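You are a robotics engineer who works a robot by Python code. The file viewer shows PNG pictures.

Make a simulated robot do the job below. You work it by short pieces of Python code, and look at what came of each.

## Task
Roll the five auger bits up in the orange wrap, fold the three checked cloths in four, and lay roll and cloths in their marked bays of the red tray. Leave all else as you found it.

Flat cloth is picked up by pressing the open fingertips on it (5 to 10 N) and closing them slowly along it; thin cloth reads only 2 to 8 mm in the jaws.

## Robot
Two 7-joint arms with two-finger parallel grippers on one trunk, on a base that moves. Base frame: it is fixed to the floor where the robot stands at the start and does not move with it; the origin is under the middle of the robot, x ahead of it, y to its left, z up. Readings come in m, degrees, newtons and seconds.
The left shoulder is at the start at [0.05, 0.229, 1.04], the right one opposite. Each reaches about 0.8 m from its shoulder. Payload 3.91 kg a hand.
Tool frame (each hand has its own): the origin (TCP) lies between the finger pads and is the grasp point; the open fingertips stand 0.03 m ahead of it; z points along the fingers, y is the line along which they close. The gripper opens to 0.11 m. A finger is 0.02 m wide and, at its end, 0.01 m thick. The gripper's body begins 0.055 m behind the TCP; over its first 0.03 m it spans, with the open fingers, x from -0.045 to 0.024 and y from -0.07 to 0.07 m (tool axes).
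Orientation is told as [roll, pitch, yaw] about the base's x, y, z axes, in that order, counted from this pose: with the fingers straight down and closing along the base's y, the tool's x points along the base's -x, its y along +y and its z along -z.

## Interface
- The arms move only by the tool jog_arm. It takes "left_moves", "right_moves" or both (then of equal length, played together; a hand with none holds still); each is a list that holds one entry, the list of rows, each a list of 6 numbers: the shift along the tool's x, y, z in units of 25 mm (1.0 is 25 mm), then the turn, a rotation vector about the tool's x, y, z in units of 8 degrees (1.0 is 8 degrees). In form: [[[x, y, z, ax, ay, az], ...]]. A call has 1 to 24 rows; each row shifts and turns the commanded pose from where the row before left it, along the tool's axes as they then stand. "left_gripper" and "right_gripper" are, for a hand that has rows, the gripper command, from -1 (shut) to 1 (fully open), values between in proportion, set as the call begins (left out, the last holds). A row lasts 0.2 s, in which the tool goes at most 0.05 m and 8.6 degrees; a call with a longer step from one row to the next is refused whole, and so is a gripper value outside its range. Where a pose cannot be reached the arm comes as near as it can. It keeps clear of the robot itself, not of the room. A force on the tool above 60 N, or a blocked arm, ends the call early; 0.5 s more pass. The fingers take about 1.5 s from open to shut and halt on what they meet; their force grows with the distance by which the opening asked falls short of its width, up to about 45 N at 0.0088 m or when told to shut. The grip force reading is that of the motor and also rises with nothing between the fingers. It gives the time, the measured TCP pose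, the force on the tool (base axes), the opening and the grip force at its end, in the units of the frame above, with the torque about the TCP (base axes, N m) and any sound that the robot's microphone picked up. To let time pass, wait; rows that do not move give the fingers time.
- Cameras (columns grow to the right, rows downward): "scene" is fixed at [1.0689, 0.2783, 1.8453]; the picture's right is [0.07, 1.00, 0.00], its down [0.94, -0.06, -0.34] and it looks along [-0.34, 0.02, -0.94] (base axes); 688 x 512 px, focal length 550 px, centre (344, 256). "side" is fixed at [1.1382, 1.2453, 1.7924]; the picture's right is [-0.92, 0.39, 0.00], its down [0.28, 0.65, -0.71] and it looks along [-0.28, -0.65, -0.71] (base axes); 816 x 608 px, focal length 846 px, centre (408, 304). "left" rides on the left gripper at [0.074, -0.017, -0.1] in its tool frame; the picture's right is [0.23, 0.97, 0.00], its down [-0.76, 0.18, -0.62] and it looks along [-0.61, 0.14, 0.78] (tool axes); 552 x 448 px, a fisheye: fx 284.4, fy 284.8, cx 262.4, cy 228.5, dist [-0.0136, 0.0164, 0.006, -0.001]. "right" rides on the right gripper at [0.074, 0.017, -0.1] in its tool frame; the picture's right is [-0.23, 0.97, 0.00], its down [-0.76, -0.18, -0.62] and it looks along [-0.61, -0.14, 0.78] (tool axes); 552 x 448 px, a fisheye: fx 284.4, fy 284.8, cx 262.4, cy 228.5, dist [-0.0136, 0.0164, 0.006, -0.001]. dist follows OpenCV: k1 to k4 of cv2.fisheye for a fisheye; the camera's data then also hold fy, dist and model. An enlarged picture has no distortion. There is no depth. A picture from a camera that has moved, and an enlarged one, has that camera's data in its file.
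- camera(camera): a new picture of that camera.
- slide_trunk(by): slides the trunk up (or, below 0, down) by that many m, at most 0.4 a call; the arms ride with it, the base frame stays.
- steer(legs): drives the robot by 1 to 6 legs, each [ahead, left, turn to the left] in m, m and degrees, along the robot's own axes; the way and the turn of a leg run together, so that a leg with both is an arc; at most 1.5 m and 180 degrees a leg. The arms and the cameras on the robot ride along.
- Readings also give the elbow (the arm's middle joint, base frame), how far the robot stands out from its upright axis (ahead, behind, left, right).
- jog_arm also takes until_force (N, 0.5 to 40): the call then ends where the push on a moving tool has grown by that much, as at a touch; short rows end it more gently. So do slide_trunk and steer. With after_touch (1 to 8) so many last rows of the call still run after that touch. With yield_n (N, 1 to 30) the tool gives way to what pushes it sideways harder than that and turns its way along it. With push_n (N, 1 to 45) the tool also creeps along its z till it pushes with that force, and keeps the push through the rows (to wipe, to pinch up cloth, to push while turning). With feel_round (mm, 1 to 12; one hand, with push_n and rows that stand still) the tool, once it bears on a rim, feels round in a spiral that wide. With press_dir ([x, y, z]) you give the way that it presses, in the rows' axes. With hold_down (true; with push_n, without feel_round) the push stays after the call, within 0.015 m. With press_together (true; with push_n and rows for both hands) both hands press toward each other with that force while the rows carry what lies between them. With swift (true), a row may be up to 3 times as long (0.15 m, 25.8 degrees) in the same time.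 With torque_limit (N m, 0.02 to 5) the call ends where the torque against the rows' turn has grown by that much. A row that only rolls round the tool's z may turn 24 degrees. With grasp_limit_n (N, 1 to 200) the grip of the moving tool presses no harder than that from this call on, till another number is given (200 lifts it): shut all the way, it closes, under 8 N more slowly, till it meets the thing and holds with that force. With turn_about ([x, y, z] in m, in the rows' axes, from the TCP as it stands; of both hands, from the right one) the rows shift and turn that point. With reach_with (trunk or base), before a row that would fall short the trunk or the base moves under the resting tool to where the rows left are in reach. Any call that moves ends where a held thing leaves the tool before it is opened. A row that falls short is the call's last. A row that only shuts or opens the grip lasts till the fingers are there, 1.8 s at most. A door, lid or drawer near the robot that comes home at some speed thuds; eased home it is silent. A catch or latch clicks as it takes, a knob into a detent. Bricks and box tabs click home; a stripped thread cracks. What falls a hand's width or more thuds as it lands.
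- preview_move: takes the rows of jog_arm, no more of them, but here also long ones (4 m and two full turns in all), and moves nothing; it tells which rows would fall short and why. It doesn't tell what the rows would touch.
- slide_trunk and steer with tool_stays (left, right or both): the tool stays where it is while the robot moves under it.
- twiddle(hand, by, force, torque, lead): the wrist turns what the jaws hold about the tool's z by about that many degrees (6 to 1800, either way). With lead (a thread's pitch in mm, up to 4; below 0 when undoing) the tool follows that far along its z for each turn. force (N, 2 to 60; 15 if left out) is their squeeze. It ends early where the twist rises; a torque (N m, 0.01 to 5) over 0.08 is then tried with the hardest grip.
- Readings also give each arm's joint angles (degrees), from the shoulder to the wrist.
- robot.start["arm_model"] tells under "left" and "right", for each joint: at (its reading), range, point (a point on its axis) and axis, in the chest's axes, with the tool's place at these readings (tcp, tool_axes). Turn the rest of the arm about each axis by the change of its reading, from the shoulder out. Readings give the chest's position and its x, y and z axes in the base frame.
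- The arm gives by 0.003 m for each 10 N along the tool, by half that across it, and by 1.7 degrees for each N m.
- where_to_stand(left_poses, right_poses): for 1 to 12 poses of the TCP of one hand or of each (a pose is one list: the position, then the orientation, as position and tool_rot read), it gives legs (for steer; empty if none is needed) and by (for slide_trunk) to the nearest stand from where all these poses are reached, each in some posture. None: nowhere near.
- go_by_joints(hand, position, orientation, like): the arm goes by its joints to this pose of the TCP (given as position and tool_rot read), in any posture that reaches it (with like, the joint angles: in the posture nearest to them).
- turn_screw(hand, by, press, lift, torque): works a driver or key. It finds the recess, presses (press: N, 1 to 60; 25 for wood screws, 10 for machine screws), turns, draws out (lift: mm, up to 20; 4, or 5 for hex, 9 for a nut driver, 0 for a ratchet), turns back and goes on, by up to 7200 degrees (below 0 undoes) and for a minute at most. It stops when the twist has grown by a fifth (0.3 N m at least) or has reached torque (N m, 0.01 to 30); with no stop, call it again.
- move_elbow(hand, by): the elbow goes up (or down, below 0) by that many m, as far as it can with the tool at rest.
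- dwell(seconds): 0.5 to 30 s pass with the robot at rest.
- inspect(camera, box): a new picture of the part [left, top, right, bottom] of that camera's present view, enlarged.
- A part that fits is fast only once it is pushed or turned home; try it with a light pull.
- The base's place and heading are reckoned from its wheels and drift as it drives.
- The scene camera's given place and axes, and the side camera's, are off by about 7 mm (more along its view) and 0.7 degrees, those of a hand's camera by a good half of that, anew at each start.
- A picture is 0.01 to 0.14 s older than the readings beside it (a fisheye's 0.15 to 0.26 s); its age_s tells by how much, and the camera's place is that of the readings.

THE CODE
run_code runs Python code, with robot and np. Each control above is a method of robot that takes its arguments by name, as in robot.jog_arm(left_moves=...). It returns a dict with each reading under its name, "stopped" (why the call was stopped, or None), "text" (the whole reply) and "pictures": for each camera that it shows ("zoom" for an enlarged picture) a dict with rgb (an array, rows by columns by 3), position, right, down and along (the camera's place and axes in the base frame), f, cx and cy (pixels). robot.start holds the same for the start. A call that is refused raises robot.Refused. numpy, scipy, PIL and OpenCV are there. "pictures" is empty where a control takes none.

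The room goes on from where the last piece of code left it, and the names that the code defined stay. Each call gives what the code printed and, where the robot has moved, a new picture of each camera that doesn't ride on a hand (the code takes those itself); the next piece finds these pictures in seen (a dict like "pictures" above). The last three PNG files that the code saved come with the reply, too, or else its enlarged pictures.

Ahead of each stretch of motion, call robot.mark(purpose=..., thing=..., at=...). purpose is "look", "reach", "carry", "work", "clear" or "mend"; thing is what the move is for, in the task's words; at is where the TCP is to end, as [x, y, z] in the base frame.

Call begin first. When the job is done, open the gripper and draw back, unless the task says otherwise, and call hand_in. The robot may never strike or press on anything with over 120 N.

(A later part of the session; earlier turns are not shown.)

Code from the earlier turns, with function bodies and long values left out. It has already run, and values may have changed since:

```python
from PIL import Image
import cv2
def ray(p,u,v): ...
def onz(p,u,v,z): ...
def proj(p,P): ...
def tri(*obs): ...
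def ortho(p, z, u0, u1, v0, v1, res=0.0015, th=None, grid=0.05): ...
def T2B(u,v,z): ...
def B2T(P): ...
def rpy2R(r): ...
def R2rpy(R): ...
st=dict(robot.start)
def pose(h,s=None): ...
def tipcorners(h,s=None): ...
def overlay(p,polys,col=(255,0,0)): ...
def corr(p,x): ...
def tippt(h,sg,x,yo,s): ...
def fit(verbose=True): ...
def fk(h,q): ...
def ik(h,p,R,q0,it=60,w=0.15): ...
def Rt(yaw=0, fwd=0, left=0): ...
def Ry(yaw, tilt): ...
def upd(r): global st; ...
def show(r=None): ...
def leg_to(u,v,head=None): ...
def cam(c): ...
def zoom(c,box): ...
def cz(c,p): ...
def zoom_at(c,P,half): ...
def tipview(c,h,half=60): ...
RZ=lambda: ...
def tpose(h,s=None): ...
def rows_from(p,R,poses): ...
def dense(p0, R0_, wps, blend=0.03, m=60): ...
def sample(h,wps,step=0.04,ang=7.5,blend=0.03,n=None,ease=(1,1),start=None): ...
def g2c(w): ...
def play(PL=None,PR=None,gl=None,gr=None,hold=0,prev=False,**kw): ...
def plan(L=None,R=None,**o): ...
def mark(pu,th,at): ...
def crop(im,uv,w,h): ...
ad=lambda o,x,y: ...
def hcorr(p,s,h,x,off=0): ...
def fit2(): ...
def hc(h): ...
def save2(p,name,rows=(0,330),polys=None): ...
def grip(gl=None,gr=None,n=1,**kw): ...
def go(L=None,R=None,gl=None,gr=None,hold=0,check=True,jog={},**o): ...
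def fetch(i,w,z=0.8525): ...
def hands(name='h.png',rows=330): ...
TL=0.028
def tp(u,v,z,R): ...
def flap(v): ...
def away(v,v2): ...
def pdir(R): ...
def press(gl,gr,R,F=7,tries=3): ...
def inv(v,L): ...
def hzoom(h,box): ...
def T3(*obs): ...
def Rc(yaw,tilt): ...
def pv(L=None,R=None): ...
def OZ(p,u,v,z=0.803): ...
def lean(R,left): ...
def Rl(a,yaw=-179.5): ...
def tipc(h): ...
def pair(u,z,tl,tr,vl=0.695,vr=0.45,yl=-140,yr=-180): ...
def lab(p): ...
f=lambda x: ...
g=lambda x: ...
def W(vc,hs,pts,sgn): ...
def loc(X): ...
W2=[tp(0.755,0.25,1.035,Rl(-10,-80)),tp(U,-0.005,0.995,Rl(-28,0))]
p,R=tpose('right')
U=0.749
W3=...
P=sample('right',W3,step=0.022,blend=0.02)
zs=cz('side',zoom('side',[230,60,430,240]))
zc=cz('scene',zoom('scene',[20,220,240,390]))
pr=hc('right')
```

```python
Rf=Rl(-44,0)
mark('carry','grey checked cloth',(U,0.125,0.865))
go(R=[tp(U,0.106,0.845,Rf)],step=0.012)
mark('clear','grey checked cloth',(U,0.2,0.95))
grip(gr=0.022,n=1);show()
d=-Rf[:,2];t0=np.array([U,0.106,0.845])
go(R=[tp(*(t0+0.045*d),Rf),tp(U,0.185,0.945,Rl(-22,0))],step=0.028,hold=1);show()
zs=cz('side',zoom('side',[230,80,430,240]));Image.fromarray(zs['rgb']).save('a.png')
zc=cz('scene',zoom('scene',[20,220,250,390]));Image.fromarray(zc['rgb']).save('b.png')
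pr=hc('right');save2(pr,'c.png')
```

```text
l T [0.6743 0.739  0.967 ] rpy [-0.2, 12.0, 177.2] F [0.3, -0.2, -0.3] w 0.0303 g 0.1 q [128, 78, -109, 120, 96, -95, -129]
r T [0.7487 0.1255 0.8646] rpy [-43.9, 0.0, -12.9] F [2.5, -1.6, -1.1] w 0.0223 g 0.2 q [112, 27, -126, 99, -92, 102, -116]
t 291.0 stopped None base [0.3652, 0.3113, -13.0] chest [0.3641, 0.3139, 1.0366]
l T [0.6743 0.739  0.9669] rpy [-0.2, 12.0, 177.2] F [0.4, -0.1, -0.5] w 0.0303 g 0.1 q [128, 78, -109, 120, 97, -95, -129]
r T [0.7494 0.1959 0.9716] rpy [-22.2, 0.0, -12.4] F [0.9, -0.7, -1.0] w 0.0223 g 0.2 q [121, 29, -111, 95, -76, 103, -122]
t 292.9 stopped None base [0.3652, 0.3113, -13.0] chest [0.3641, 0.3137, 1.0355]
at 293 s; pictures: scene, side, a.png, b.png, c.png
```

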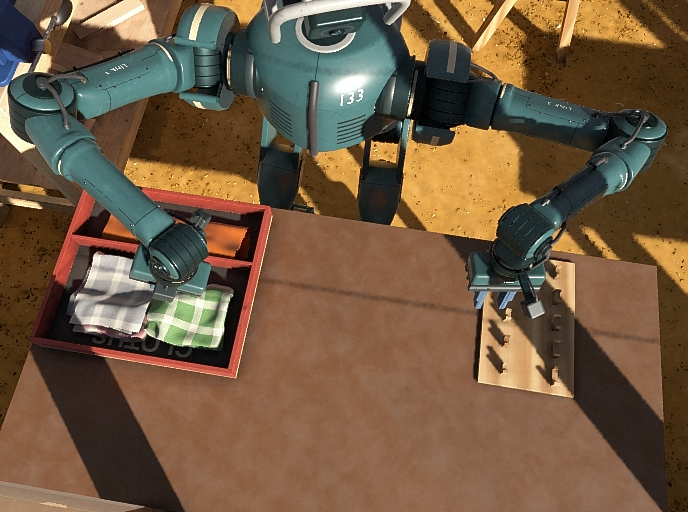

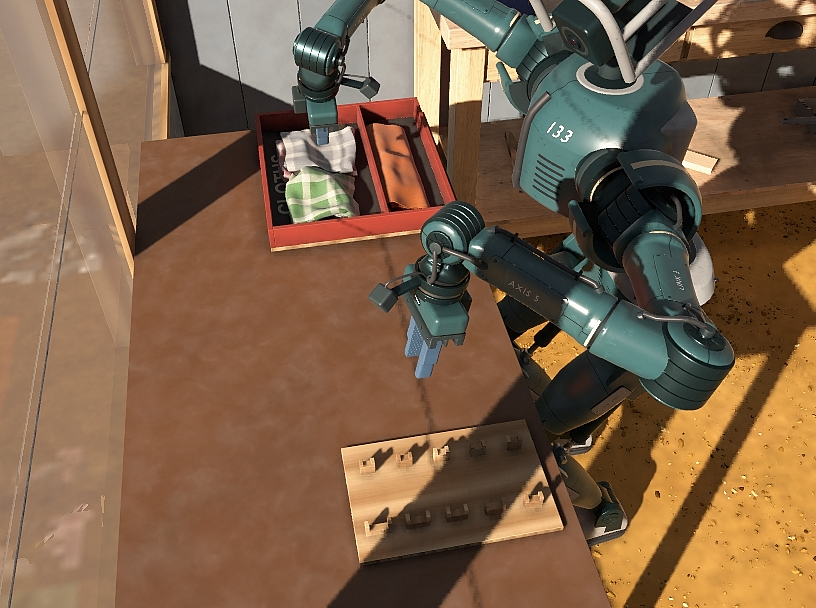

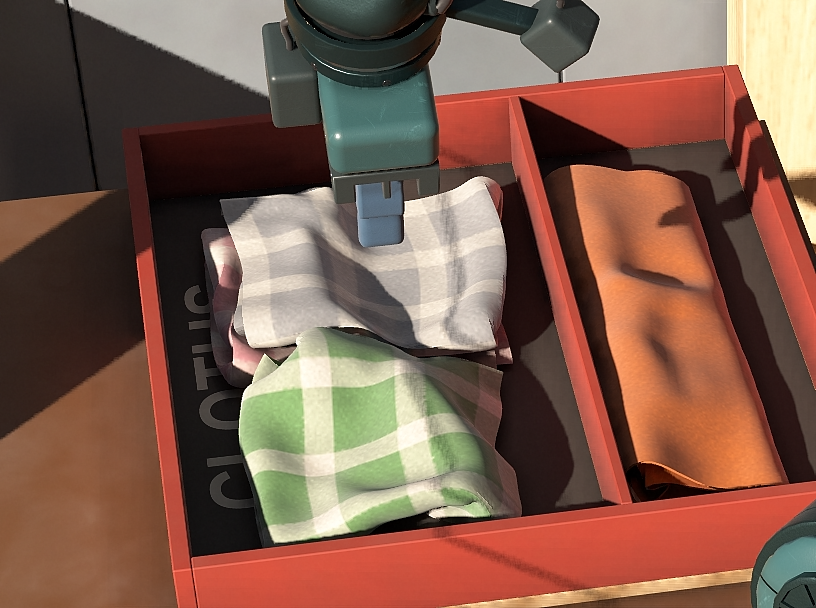

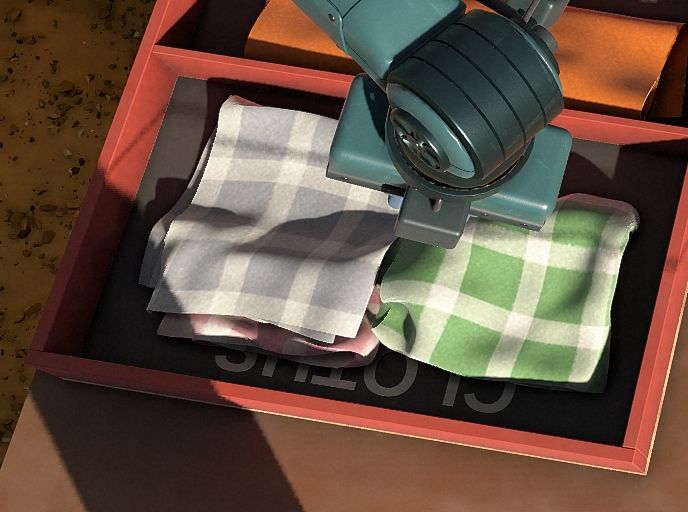

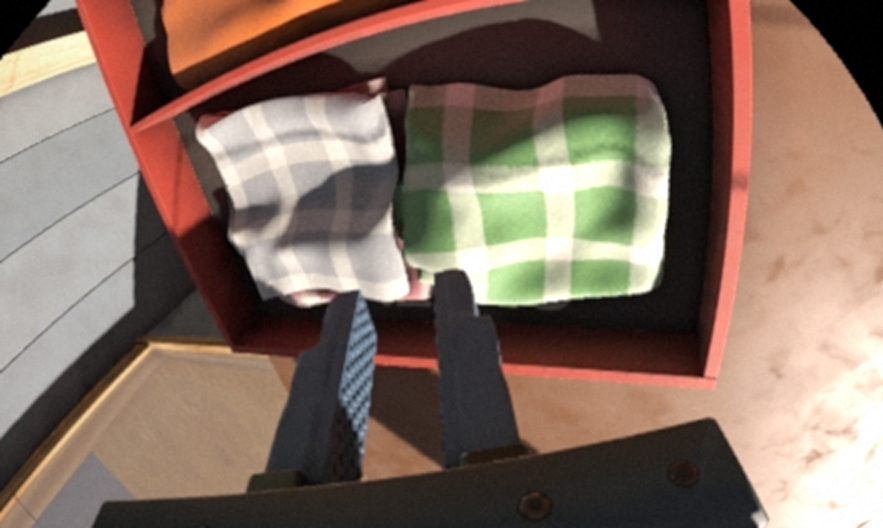

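```python
from scipy import ndimage as ndi
def sweep(pics,u0,u1,v0,v1,res=0.0015,zs_=np.arange(0.81,0.885,0.0015),sig=5):
    def feat(p,z):
        o=ortho(p,z,u0,u1,v0,v1,res=res,grid=0).astype(float)+3
        g=np.log(o.mean(2));g=ndi.gaussian_filter(g,0.7)-ndi.gaussian_filter(g,4)
        return g
    S=[]
    for z in zs_:
        F=[feat(p,z) for p in pics];s=0
        for i in range(len(F)):
            for j in range(i):
                G=lambda x:ndi.gaussian_filter(x,sig)
                s=s+np.maximum(0,G(F[i]*F[j])/np.sqrt(G(F[i]**2)*G(F[j]**2)+1e-8))
        S.append(s)
    S=np.array(S);return zs_[S.argmax(0)],S.max(0)
zr=hzoom('right',[100,10,440,230]);Image.fromarray(cv2.resize(zr['rgb'],None,fx=1.8,fy=1.8,interpolation=cv2.INTER_CUBIC)).save('b.png')
box=(0.66,0.86,-0.06,0.30)
Hh,Sc=sweep([zr,zs,zc],*box)
col=cv2.applyColorMap(np.clip((Hh-0.8115)/0.06*255,0,255).astype(np.uint8),cv2.COLORMAP_JET)[...,::-1].copy();col[Sc<0.7]=0
o=ortho(zr,0.835,*box,res=0.0015/3,grid=0.02)
col=cv2.resize(col,(o.shape[1],o.shape[0]),interpolation=cv2.INTER_NEAREST)
Image.fromarray(np.vstack([o,col])).save('a.png')
us=np.arange(0.86,0.66,-0.0015);vs=np.arange(0.30,-0.06,-0.0015)
print('     ',' '.join('%4d'%round(v*1000) for v in np.arange(0.27,-0.03,-0.02)))
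for u in np.arange(0.82,0.675,-0.015):
    i=np.argmin(abs(us-u));print('%.3f'%u,' '.join(('%4d'%round((Hh[i,j]-0.8115)*1000) if Sc[i,j]>0.7 else '   .') for j in [np.argmin(abs(vs-v)) for v in np.arange(0.27,-0.03,-0.02)]))
```

```text
270  250  230  210  190  170  150  130  110   90   70   50   30   10  -10  -30
0.820   15   15   16   19   21   24    .   18   19   25   24   21   21   27   25   25
0.805   18   15   16   21   22   22    .   21   33   25   24   21   22   22   25   24
0.790   21   19   18   19   28   36   34   67   34   33   30   28   28   24   25   55
0.775   22   27   21   22   33   43   37   34   37   33   30   28   28   25   24   12
0.760   36   30   27   30   36   40    .   34   34   61   19   18   25   22   22   13
0.745   39   33   34   37   39   42    .    .   21   16   15   15   15   12    .    .
0.730   40   34   36   39   37   42   19   22   18   15   15   13   18   10   57    .
0.715   22   24   13   37   15   37   19   55   18    9   -1   16   18   15   36    9
0.700   19   13   12   10    1   12    .   55   30   19   -1   24   22   16   16   13
0.685   13   13   12   10    7    6    4   40   27   19   30   28   30   19   19   19
at 293 s; pictures: b.png, a.png
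```

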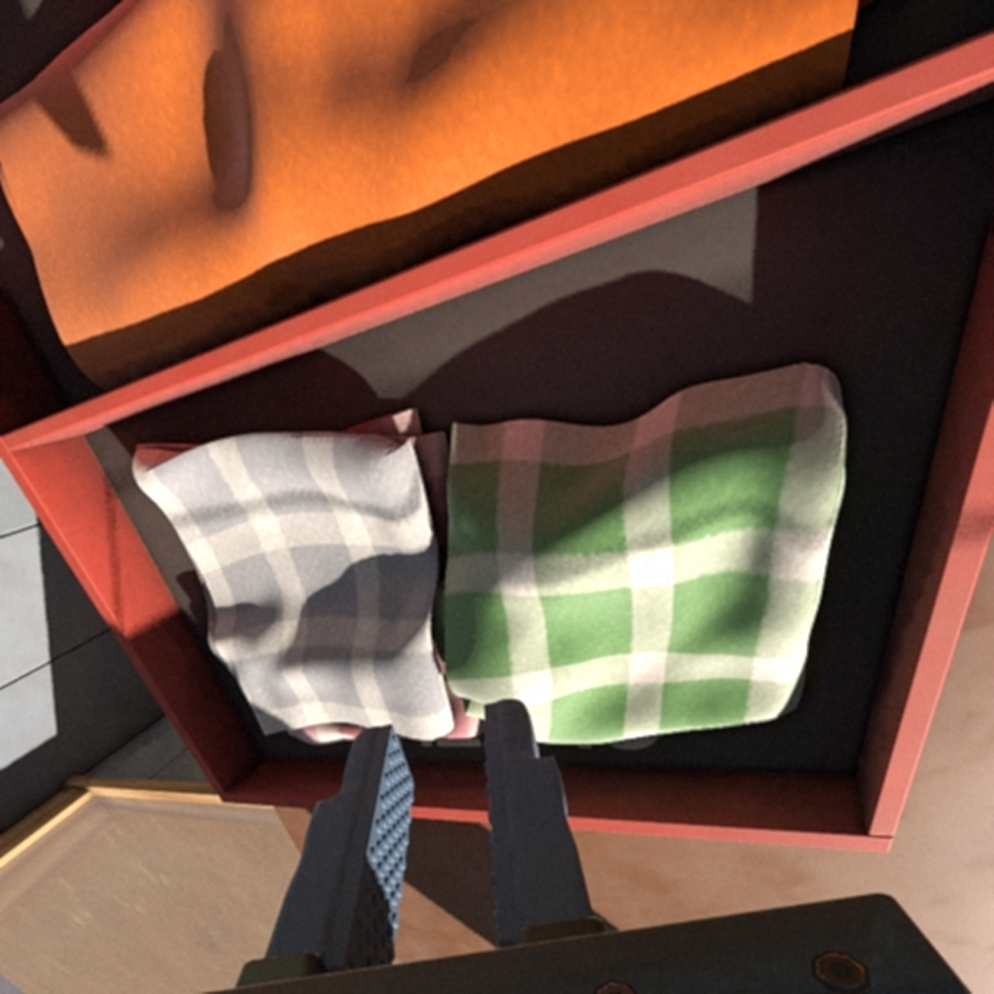

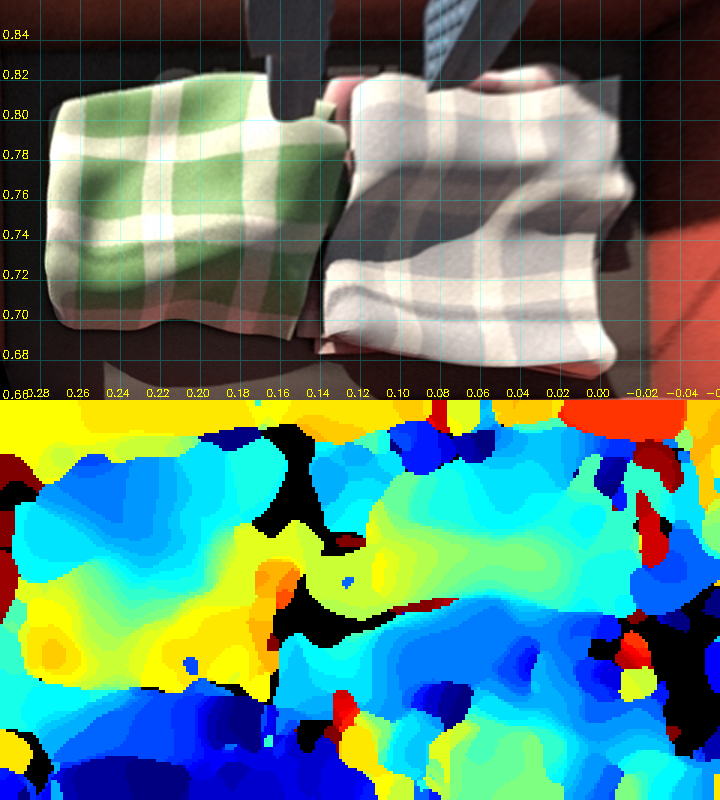

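```python
Rp=Rc(14,0)
mark('work','green checked cloth',(0.741,0.208,0.848))
go(R=[tp(0.749,0.203,0.895,Rl(-4,12)),tp(0.747,0.208,0.86,Rp),tp(0.745,0.208,0.845,Rp),tp(0.739,0.208,0.823,Rp)],gr=0.078,step=0.02,blend=0.015)
show()
grip(gr=0.078,n=2,push_n=6);show()
zs=cz('side',zoom('side',[230,80,430,240]));Image.fromarray(zs['rgb']).save('a.png')
zc=cz('scene',zoom('scene',[20,220,250,390]));Image.fromarray(zc['rgb']).save('b.png')
pr=hc('right');save2(pr,'c.png')
```

```text
l T [0.6742 0.7389 0.967 ] rpy [-0.2, 12.0, 177.2] F [0.4, -0.3, -0.3] w 0.0303 g 0.0 q [128, 78, -109, 120, 96, -95, -129]
r T [0.7389 0.2083 0.8508] rpy [-0.2, 0.2, 0.9] F [-0.4, -0.4, 0.7] w 0.0779 g 0.1 q [106, 42, -110, 104, -80, 79, -134]
t 294.9 stopped None base [0.3652, 0.3113, -13.0] chest [0.364, 0.3136, 1.0362]
l T [0.6742 0.7389 0.967 ] rpy [-0.2, 12.1, 177.2] F [0.3, -0.3, -0.3] w 0.0303 g 0.1 q [128, 78, -109, 120, 96, -95, -129]
r T [0.7387 0.2082 0.8472] rpy [-0.1, 0.2, 0.9] F [-0.1, -0.4, 1.7] w 0.0777 g 0.1 q [105, 42, -110, 104, -81, 79, -134]
t 295.6 stopped None base [0.3652, 0.3113, -13.0] chest [0.364, 0.3136, 1.0362]
at 296 s; pictures: scene, side, a.png, b.png, c.png
```

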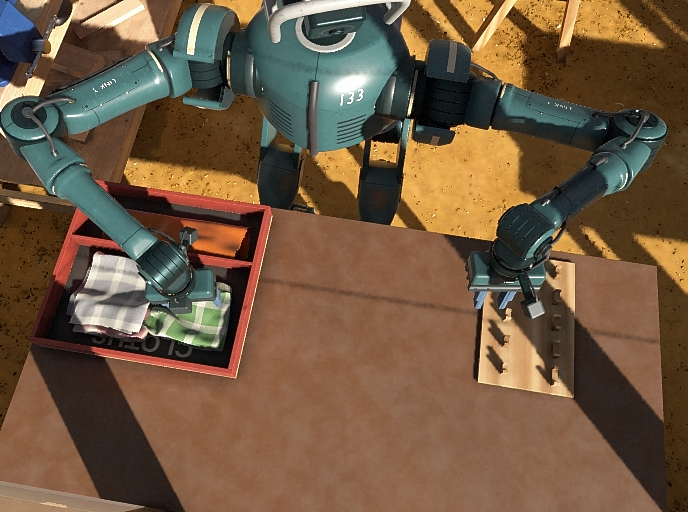

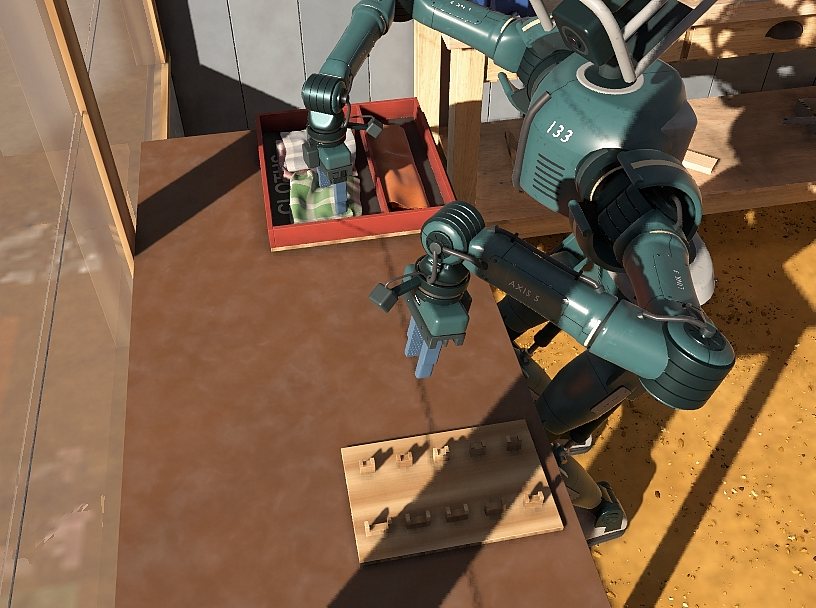

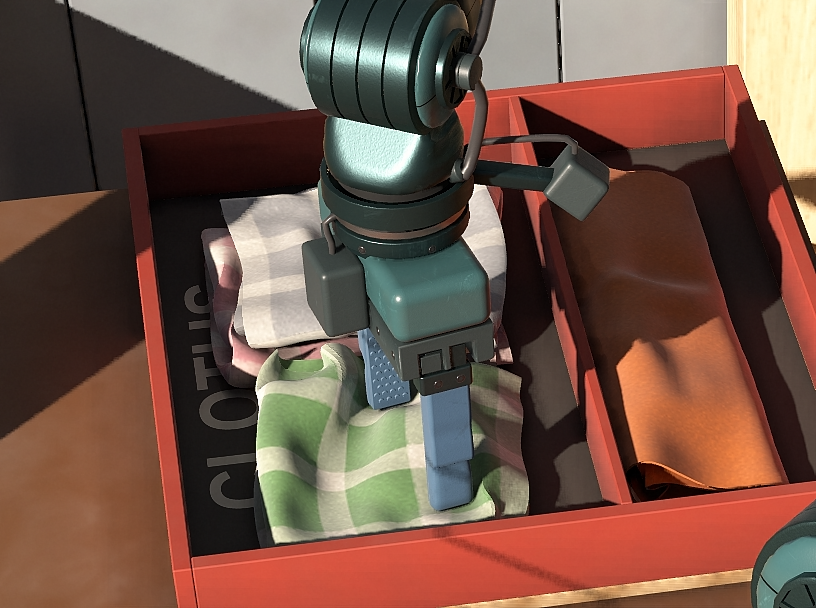

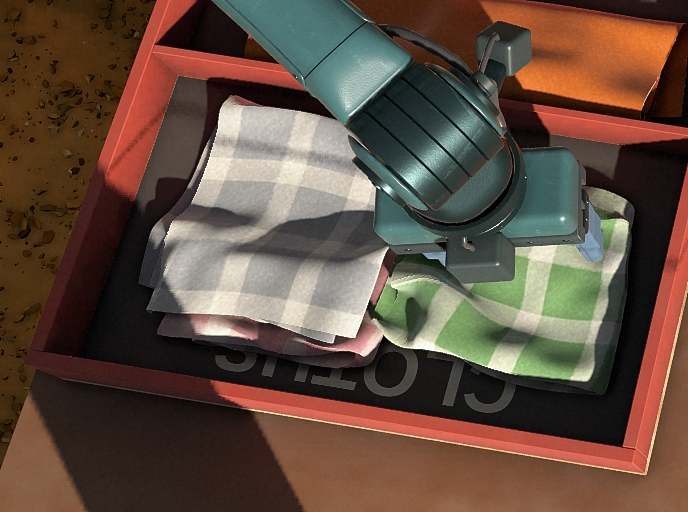

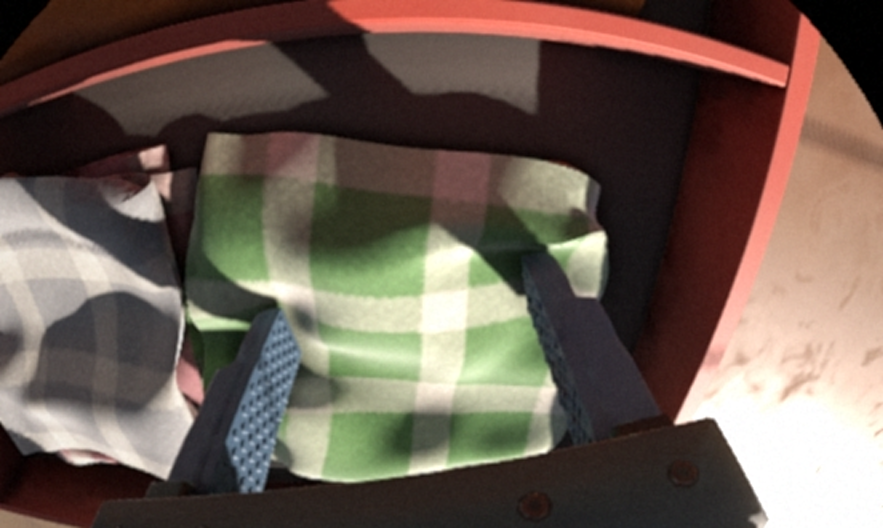

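```python
mark('clear','green checked cloth',(0.74,0.225,0.96))
go(R=[tp(0.739,0.208,0.86,Rp),tp(0.74,0.225,0.935,Rl(-8,14))],step=0.035,hold=1);show()
zs=cz('side',zoom('side',[230,90,430,240]));Image.fromarray(zs['rgb']).save('c.png')
zc=cz('scene',zoom('scene',[20,220,250,390]))
zr=hzoom('right',[60,0,440,240]);Image.fromarray(cv2.resize(zr['rgb'],None,fx=1.6,fy=1.6,interpolation=cv2.INTER_CUBIC)).save('b.png')
Hh,Sc=sweep([zr,zs,zc],*box)
col=cv2.applyColorMap(np.clip((Hh-0.8115)/0.06*255,0,255).astype(np.uint8),cv2.COLORMAP_JET)[...,::-1].copy();col[Sc<0.7]=0
o=ortho(zr,0.83,*box,res=0.0015/3,grid=0.02)
col=cv2.resize(col,(o.shape[1],o.shape[0]),interpolation=cv2.INTER_NEAREST)
Image.fromarray(np.vstack([o,col])).save('a.png')
print('     ',' '.join('%4d'%round(v*1000) for v in np.arange(0.27,-0.03,-0.02)))
for u in np.arange(0.82,0.675,-0.015):
    i=np.argmin(abs(us-u));print('%.3f'%u,' '.join(('%4d'%round((Hh[i,j]-0.8115)*1000) if Sc[i,j]>0.7 else '   .') for j in [np.argmin(abs(vs-v)) for v in np.arange(0.27,-0.03,-0.02)]))
```

```text
l T [0.6743 0.739  0.967 ] rpy [-0.2, 12.0, 177.2] F [0.2, 0.2, -0.1] w 0.0303 g 0.1 q [128, 78, -109, 120, 96, -95, -129]
r T [0.7394 0.2282 0.962 ] rpy [-7.5, 1.8, 1.2] F [0.1, -0.2, -0.5] w 0.0779 g 0.0 q [117, 34, -105, 98, -72, 95, -134]
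t 297.0 stopped None base [0.3652, 0.3113, -13.0] chest [0.364, 0.3136, 1.0361]
       270  250  230  210  190  170  150  130  110   90   70   50   30   10  -10  -30
0.820   16   16   18   21   27   27   19   18   25   31   27   24   24    3   25    .
0.805   16   15   18   21   27   27   21   16   22   30   28   24   24   27   25   18
0.790   15   12   12   15   19   30   24   13   36   33   31   30   28   27   27   12
0.775   18   15    9   10   13   22   31   27   36   34   31   30   28   25   16   13
0.760   19   16   16   16   15   16   18   18   36   61   18   15   21   18   22   13
0.745   21   18   19   24   22   19   18   18   18   15   13   13   15   13   49    9
0.730   22   21   25   28   16    3    .   16   16   13   13   12   12   15   46    .
0.715   22   25   28   28   27    .    .   13   13    .   16   16   16   18   15   12
0.700   18   16    .   28   15    1   70    .   13    .   22   18   24   21   19   34
0.685   15   13   10    9   36    1   69    .   21   25   24   24   24   19    7    .
at 297 s; pictures: scene, side, c.png, b.png, a.png
```

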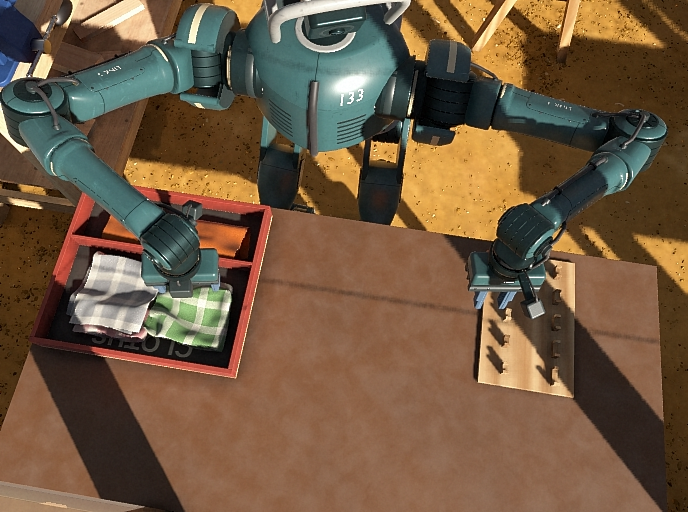

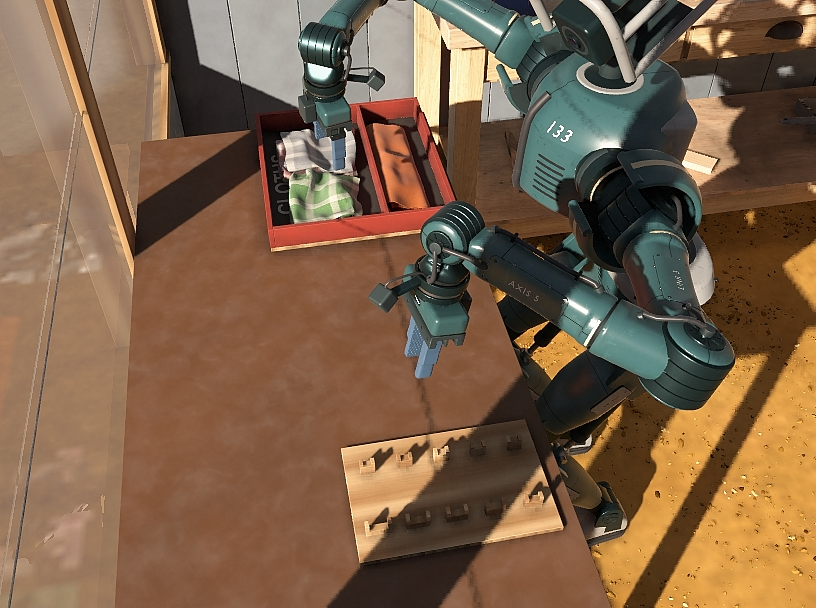

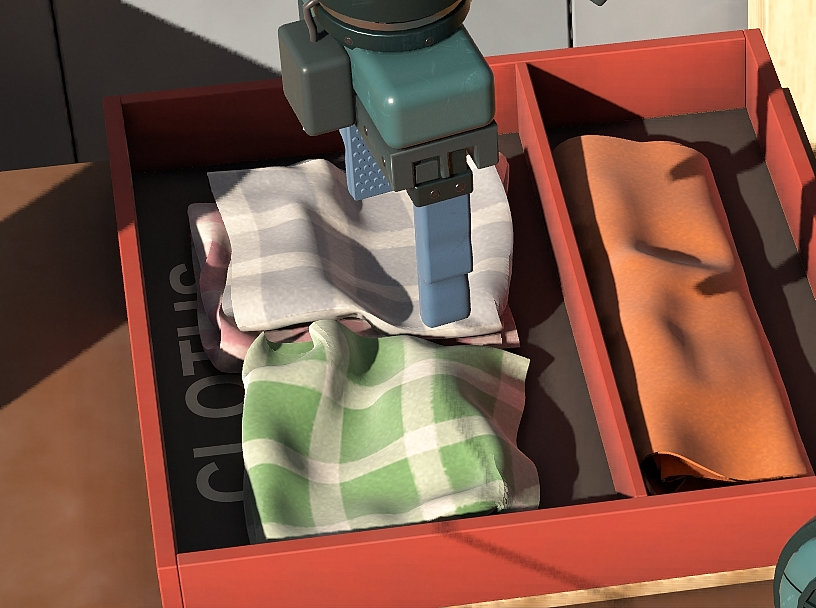

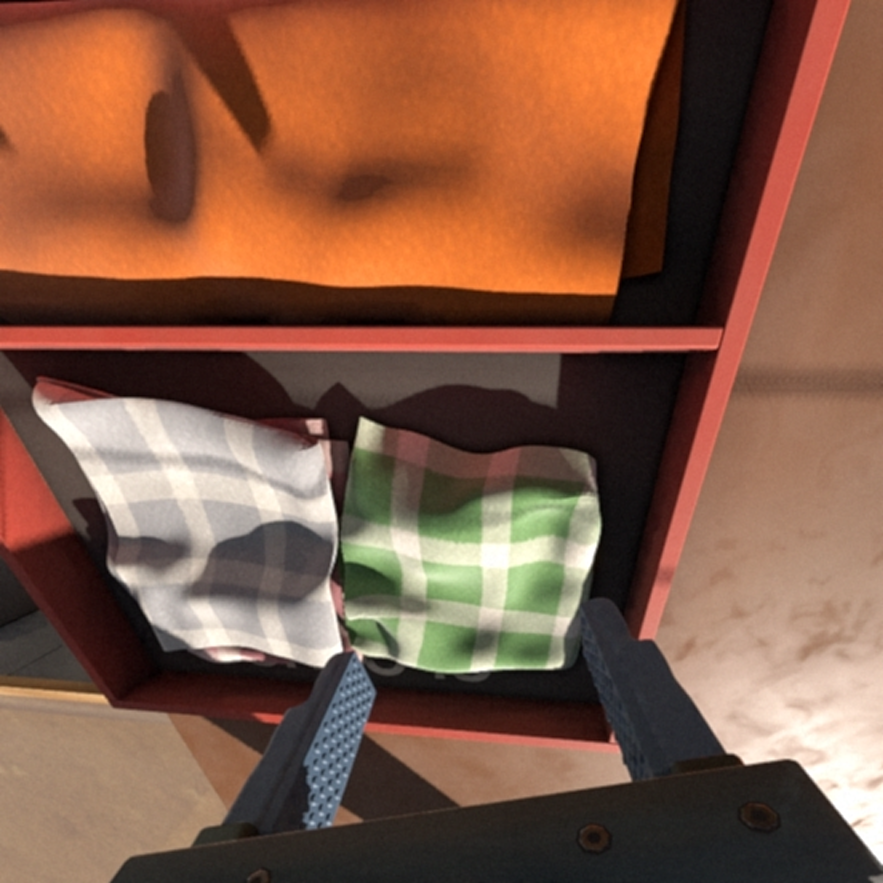

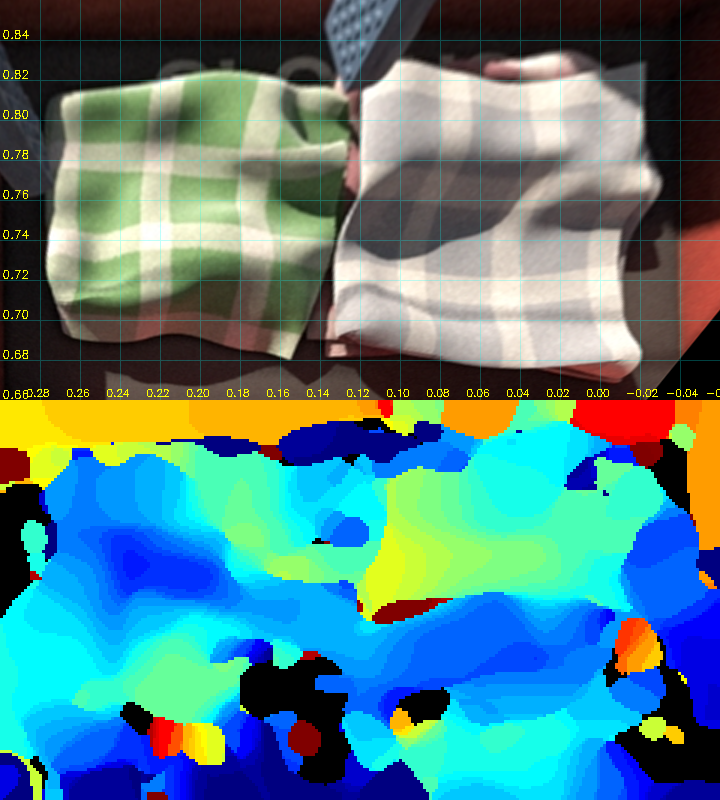

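```python
a=zoom('scene',[120,280,200,350]);b=zoom('scene',[55,245,135,345]);c=zoom('side',[275,150,365,215]);d=zoom('side',[355,110,455,220])
g=lambda x:(255*(x/255.)**0.7).astype(np.uint8)
Image.fromarray(np.hstack([g(a['rgb']),g(b['rgb'])])).save('a.png');Image.fromarray(np.hstack([g(c['rgb']),g(d['rgb'])])).save('b.png')
e=hzoom('right',[170,90,290,210]);f=hzoom('right',[60,80,190,210])
Image.fromarray(np.hstack([g(f['rgb']),g(e['rgb'])])).save('c.png')
```

```text
at 297 s; pictures: a.png, b.png, c.png
```

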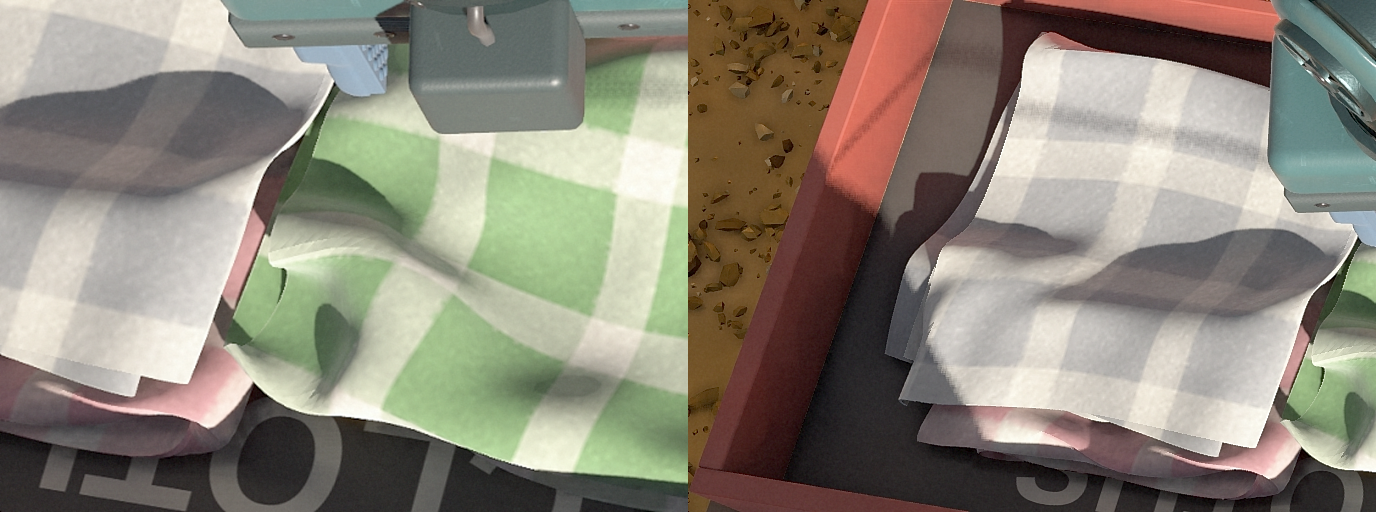

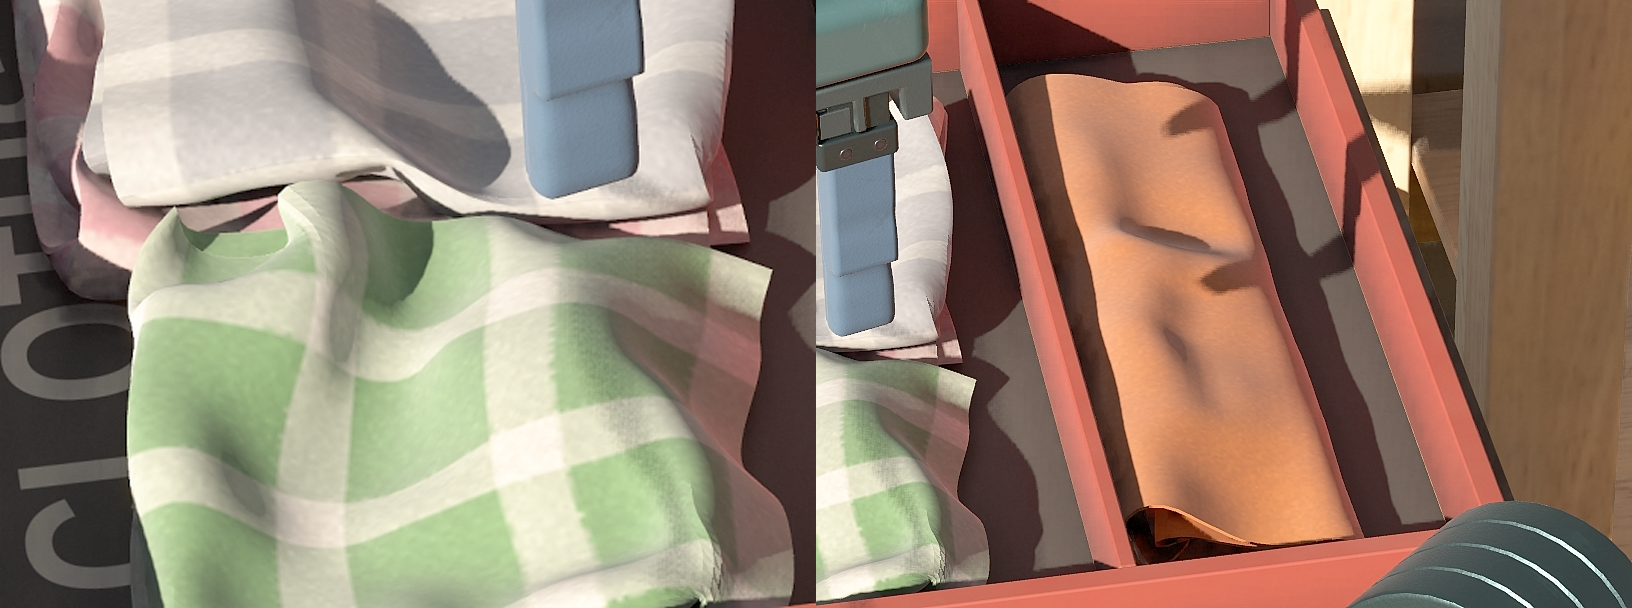

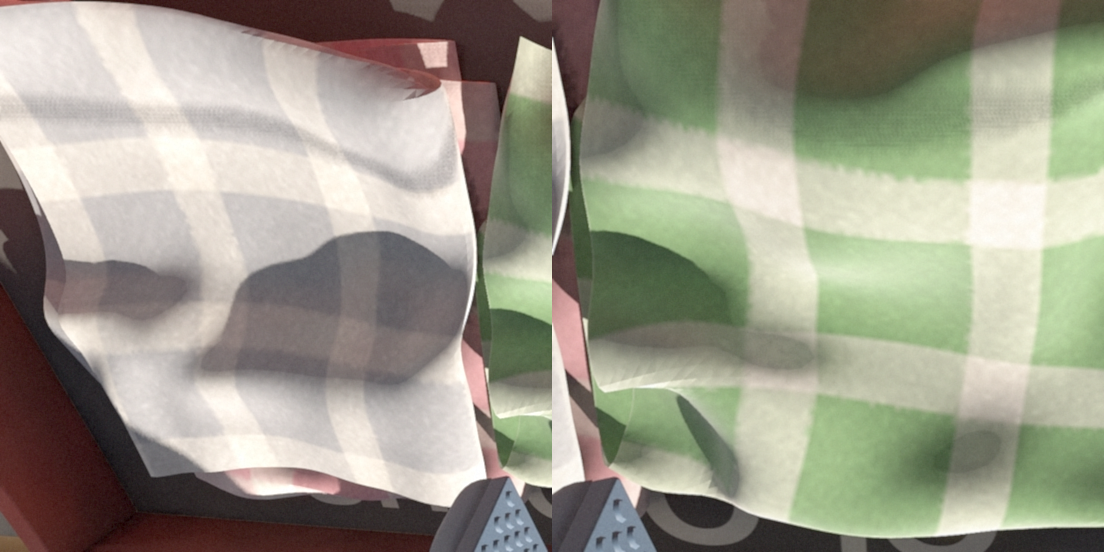

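```python
mark('clear','hands away from the red tray',(0.60,0.27,1.04))
go([tp(0.62,0.74,1.0,Rc(-170,12))],[tp(0.60,0.27,1.012,Rl(-8,14))],gl=0.11,gr=0.11,hold=2);show()
g=lambda x:(255*(x/255.)**0.7).astype(np.uint8)
pr=hc('right');save2(pr,'c.png')
zs=cz('side',zoom('side',[240,85,470,260]));Image.fromarray(zs['rgb']).save('a.png')
zc=cz('scene',zoom('scene',[15,165,295,390]));Image.fromarray(zc['rgb']).save('b.png')
```

```text
l T [0.6132 0.7384 1.0273] rpy [0.0, 12.1, 177.2] F [0.4, 0.0, -0.2] w 0.1097 g 0.1 q [136, 82, -100, 125, 106, -108, -126]
r T [0.5997 0.2737 1.0394] rpy [-8.0, 2.0, 1.1] F [0.4, -0.3, -0.7] w 0.1098 g 0.1 q [130, 33, -94, 116, -54, 100, -112]
t 298.7 stopped None base [0.3652, 0.3113, -13.0] chest [0.3641, 0.3136, 1.0356]
at 299 s; pictures: scene, side, c.png, a.png, b.png
```

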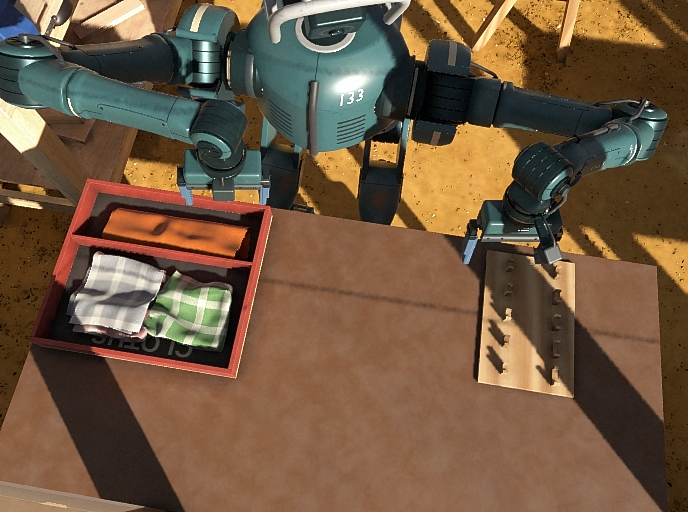

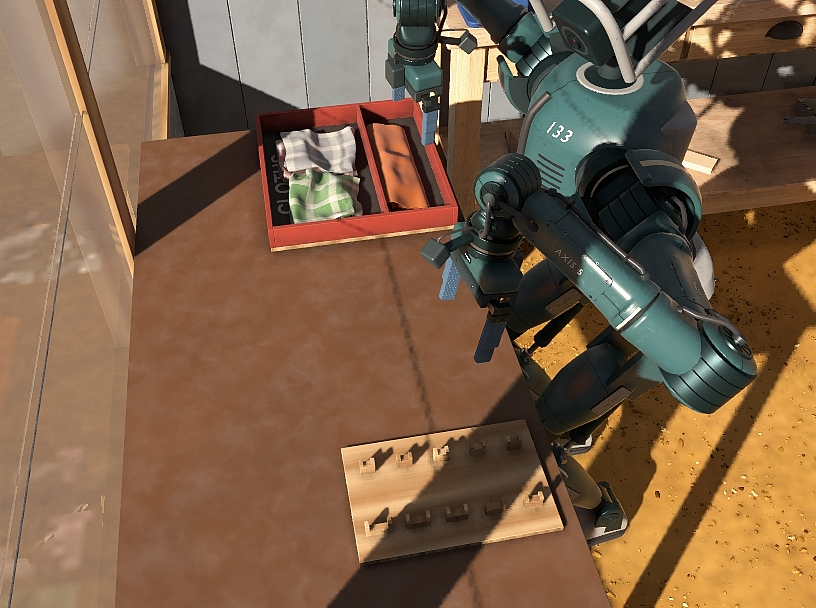

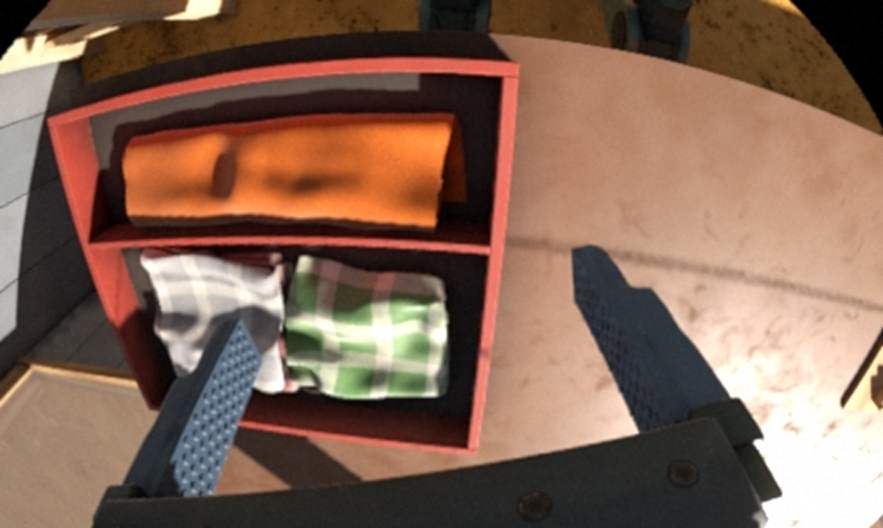

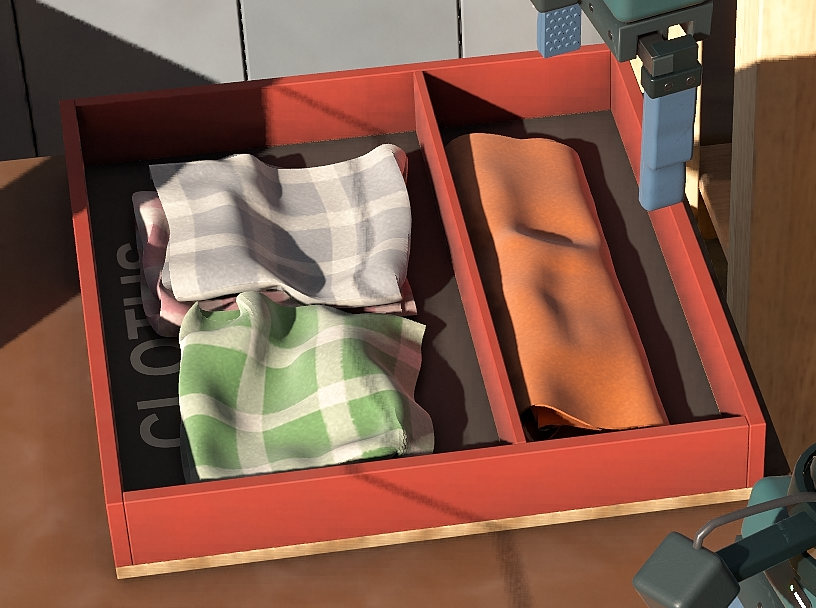

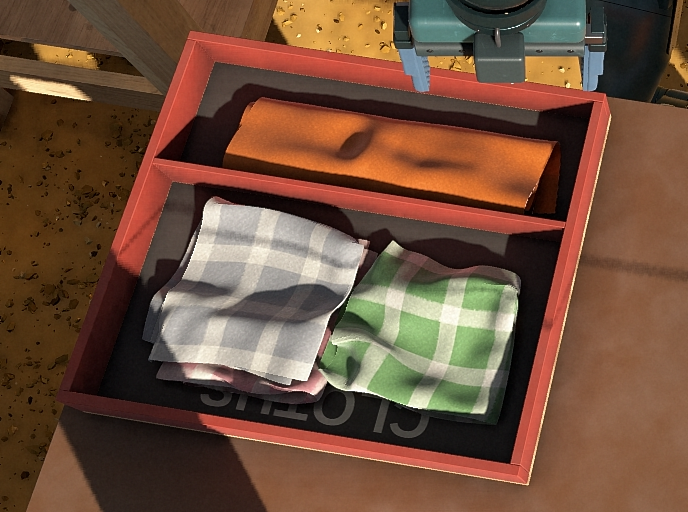

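```python
e=hzoom('right',[160,140,290,260]);f=hzoom('left',[430,60,552,220])
g=lambda x:(255*(x/255.)**0.65).astype(np.uint8)
Image.fromarray(cv2.resize(np.hstack([g(e['rgb']),g(f['rgb'])]),None,fx=1.3,fy=1.3,interpolation=cv2.INTER_CUBIC)).save('a.png')
Image.fromarray(zoom('side',[320,400,590,580])['rgb']).save('b.png')
print(st['stops so far'])
```

```text
1, the hardest at 68 N
at 299 s; pictures: a.png, b.png
```

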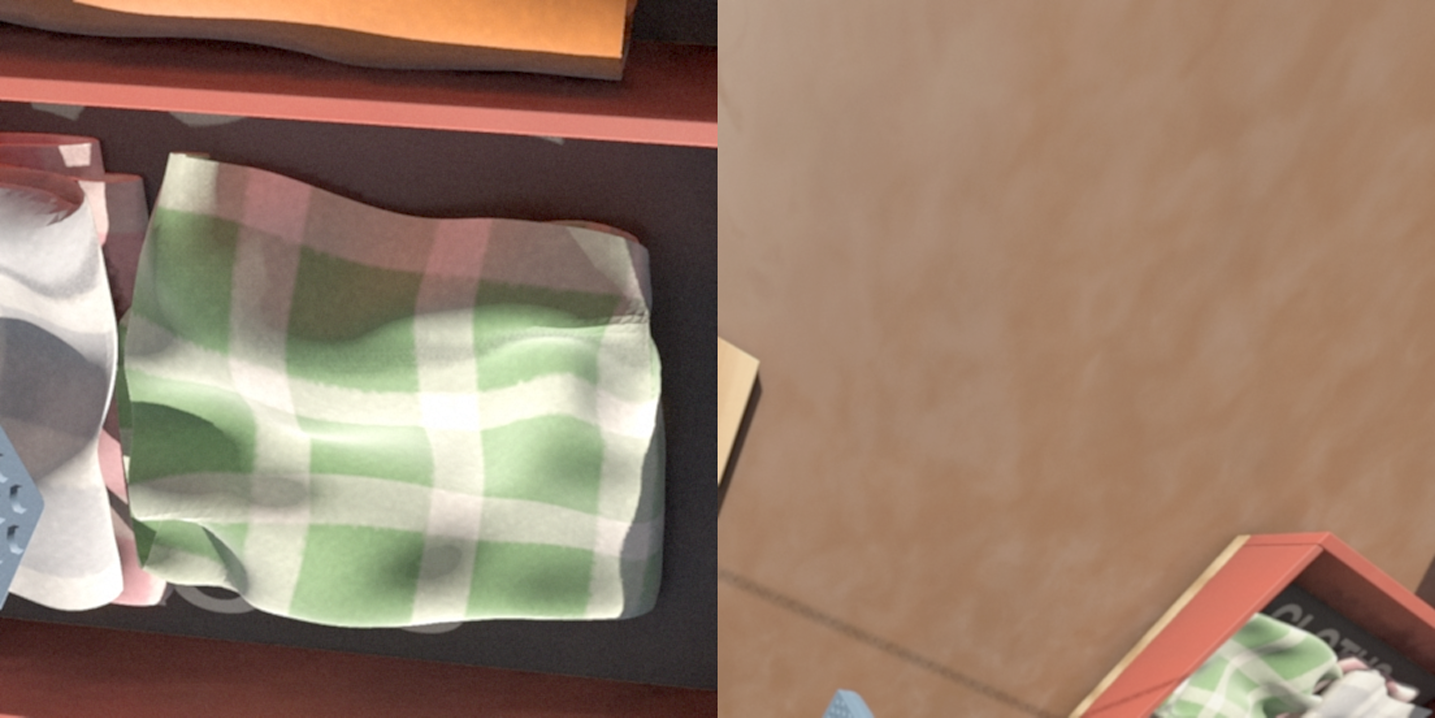

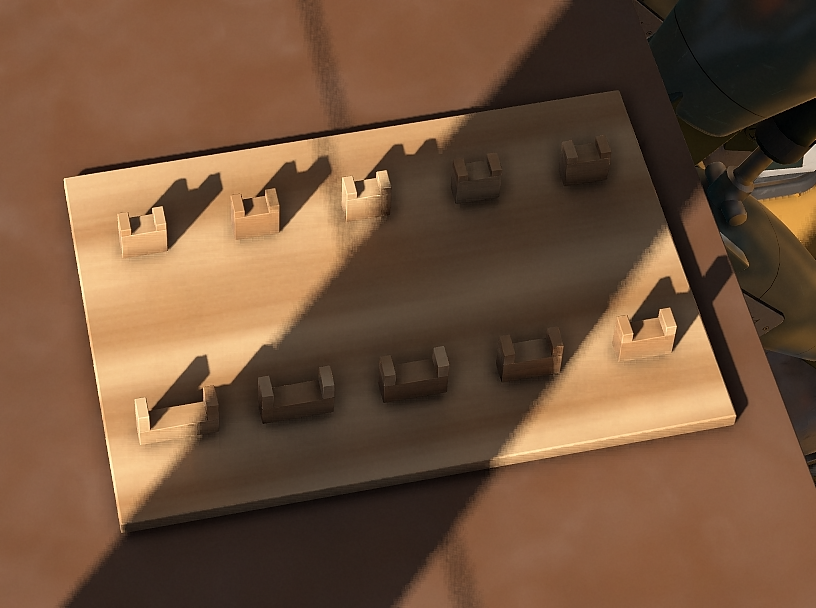

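Request:
hand_in()

```text
Handed in.
```

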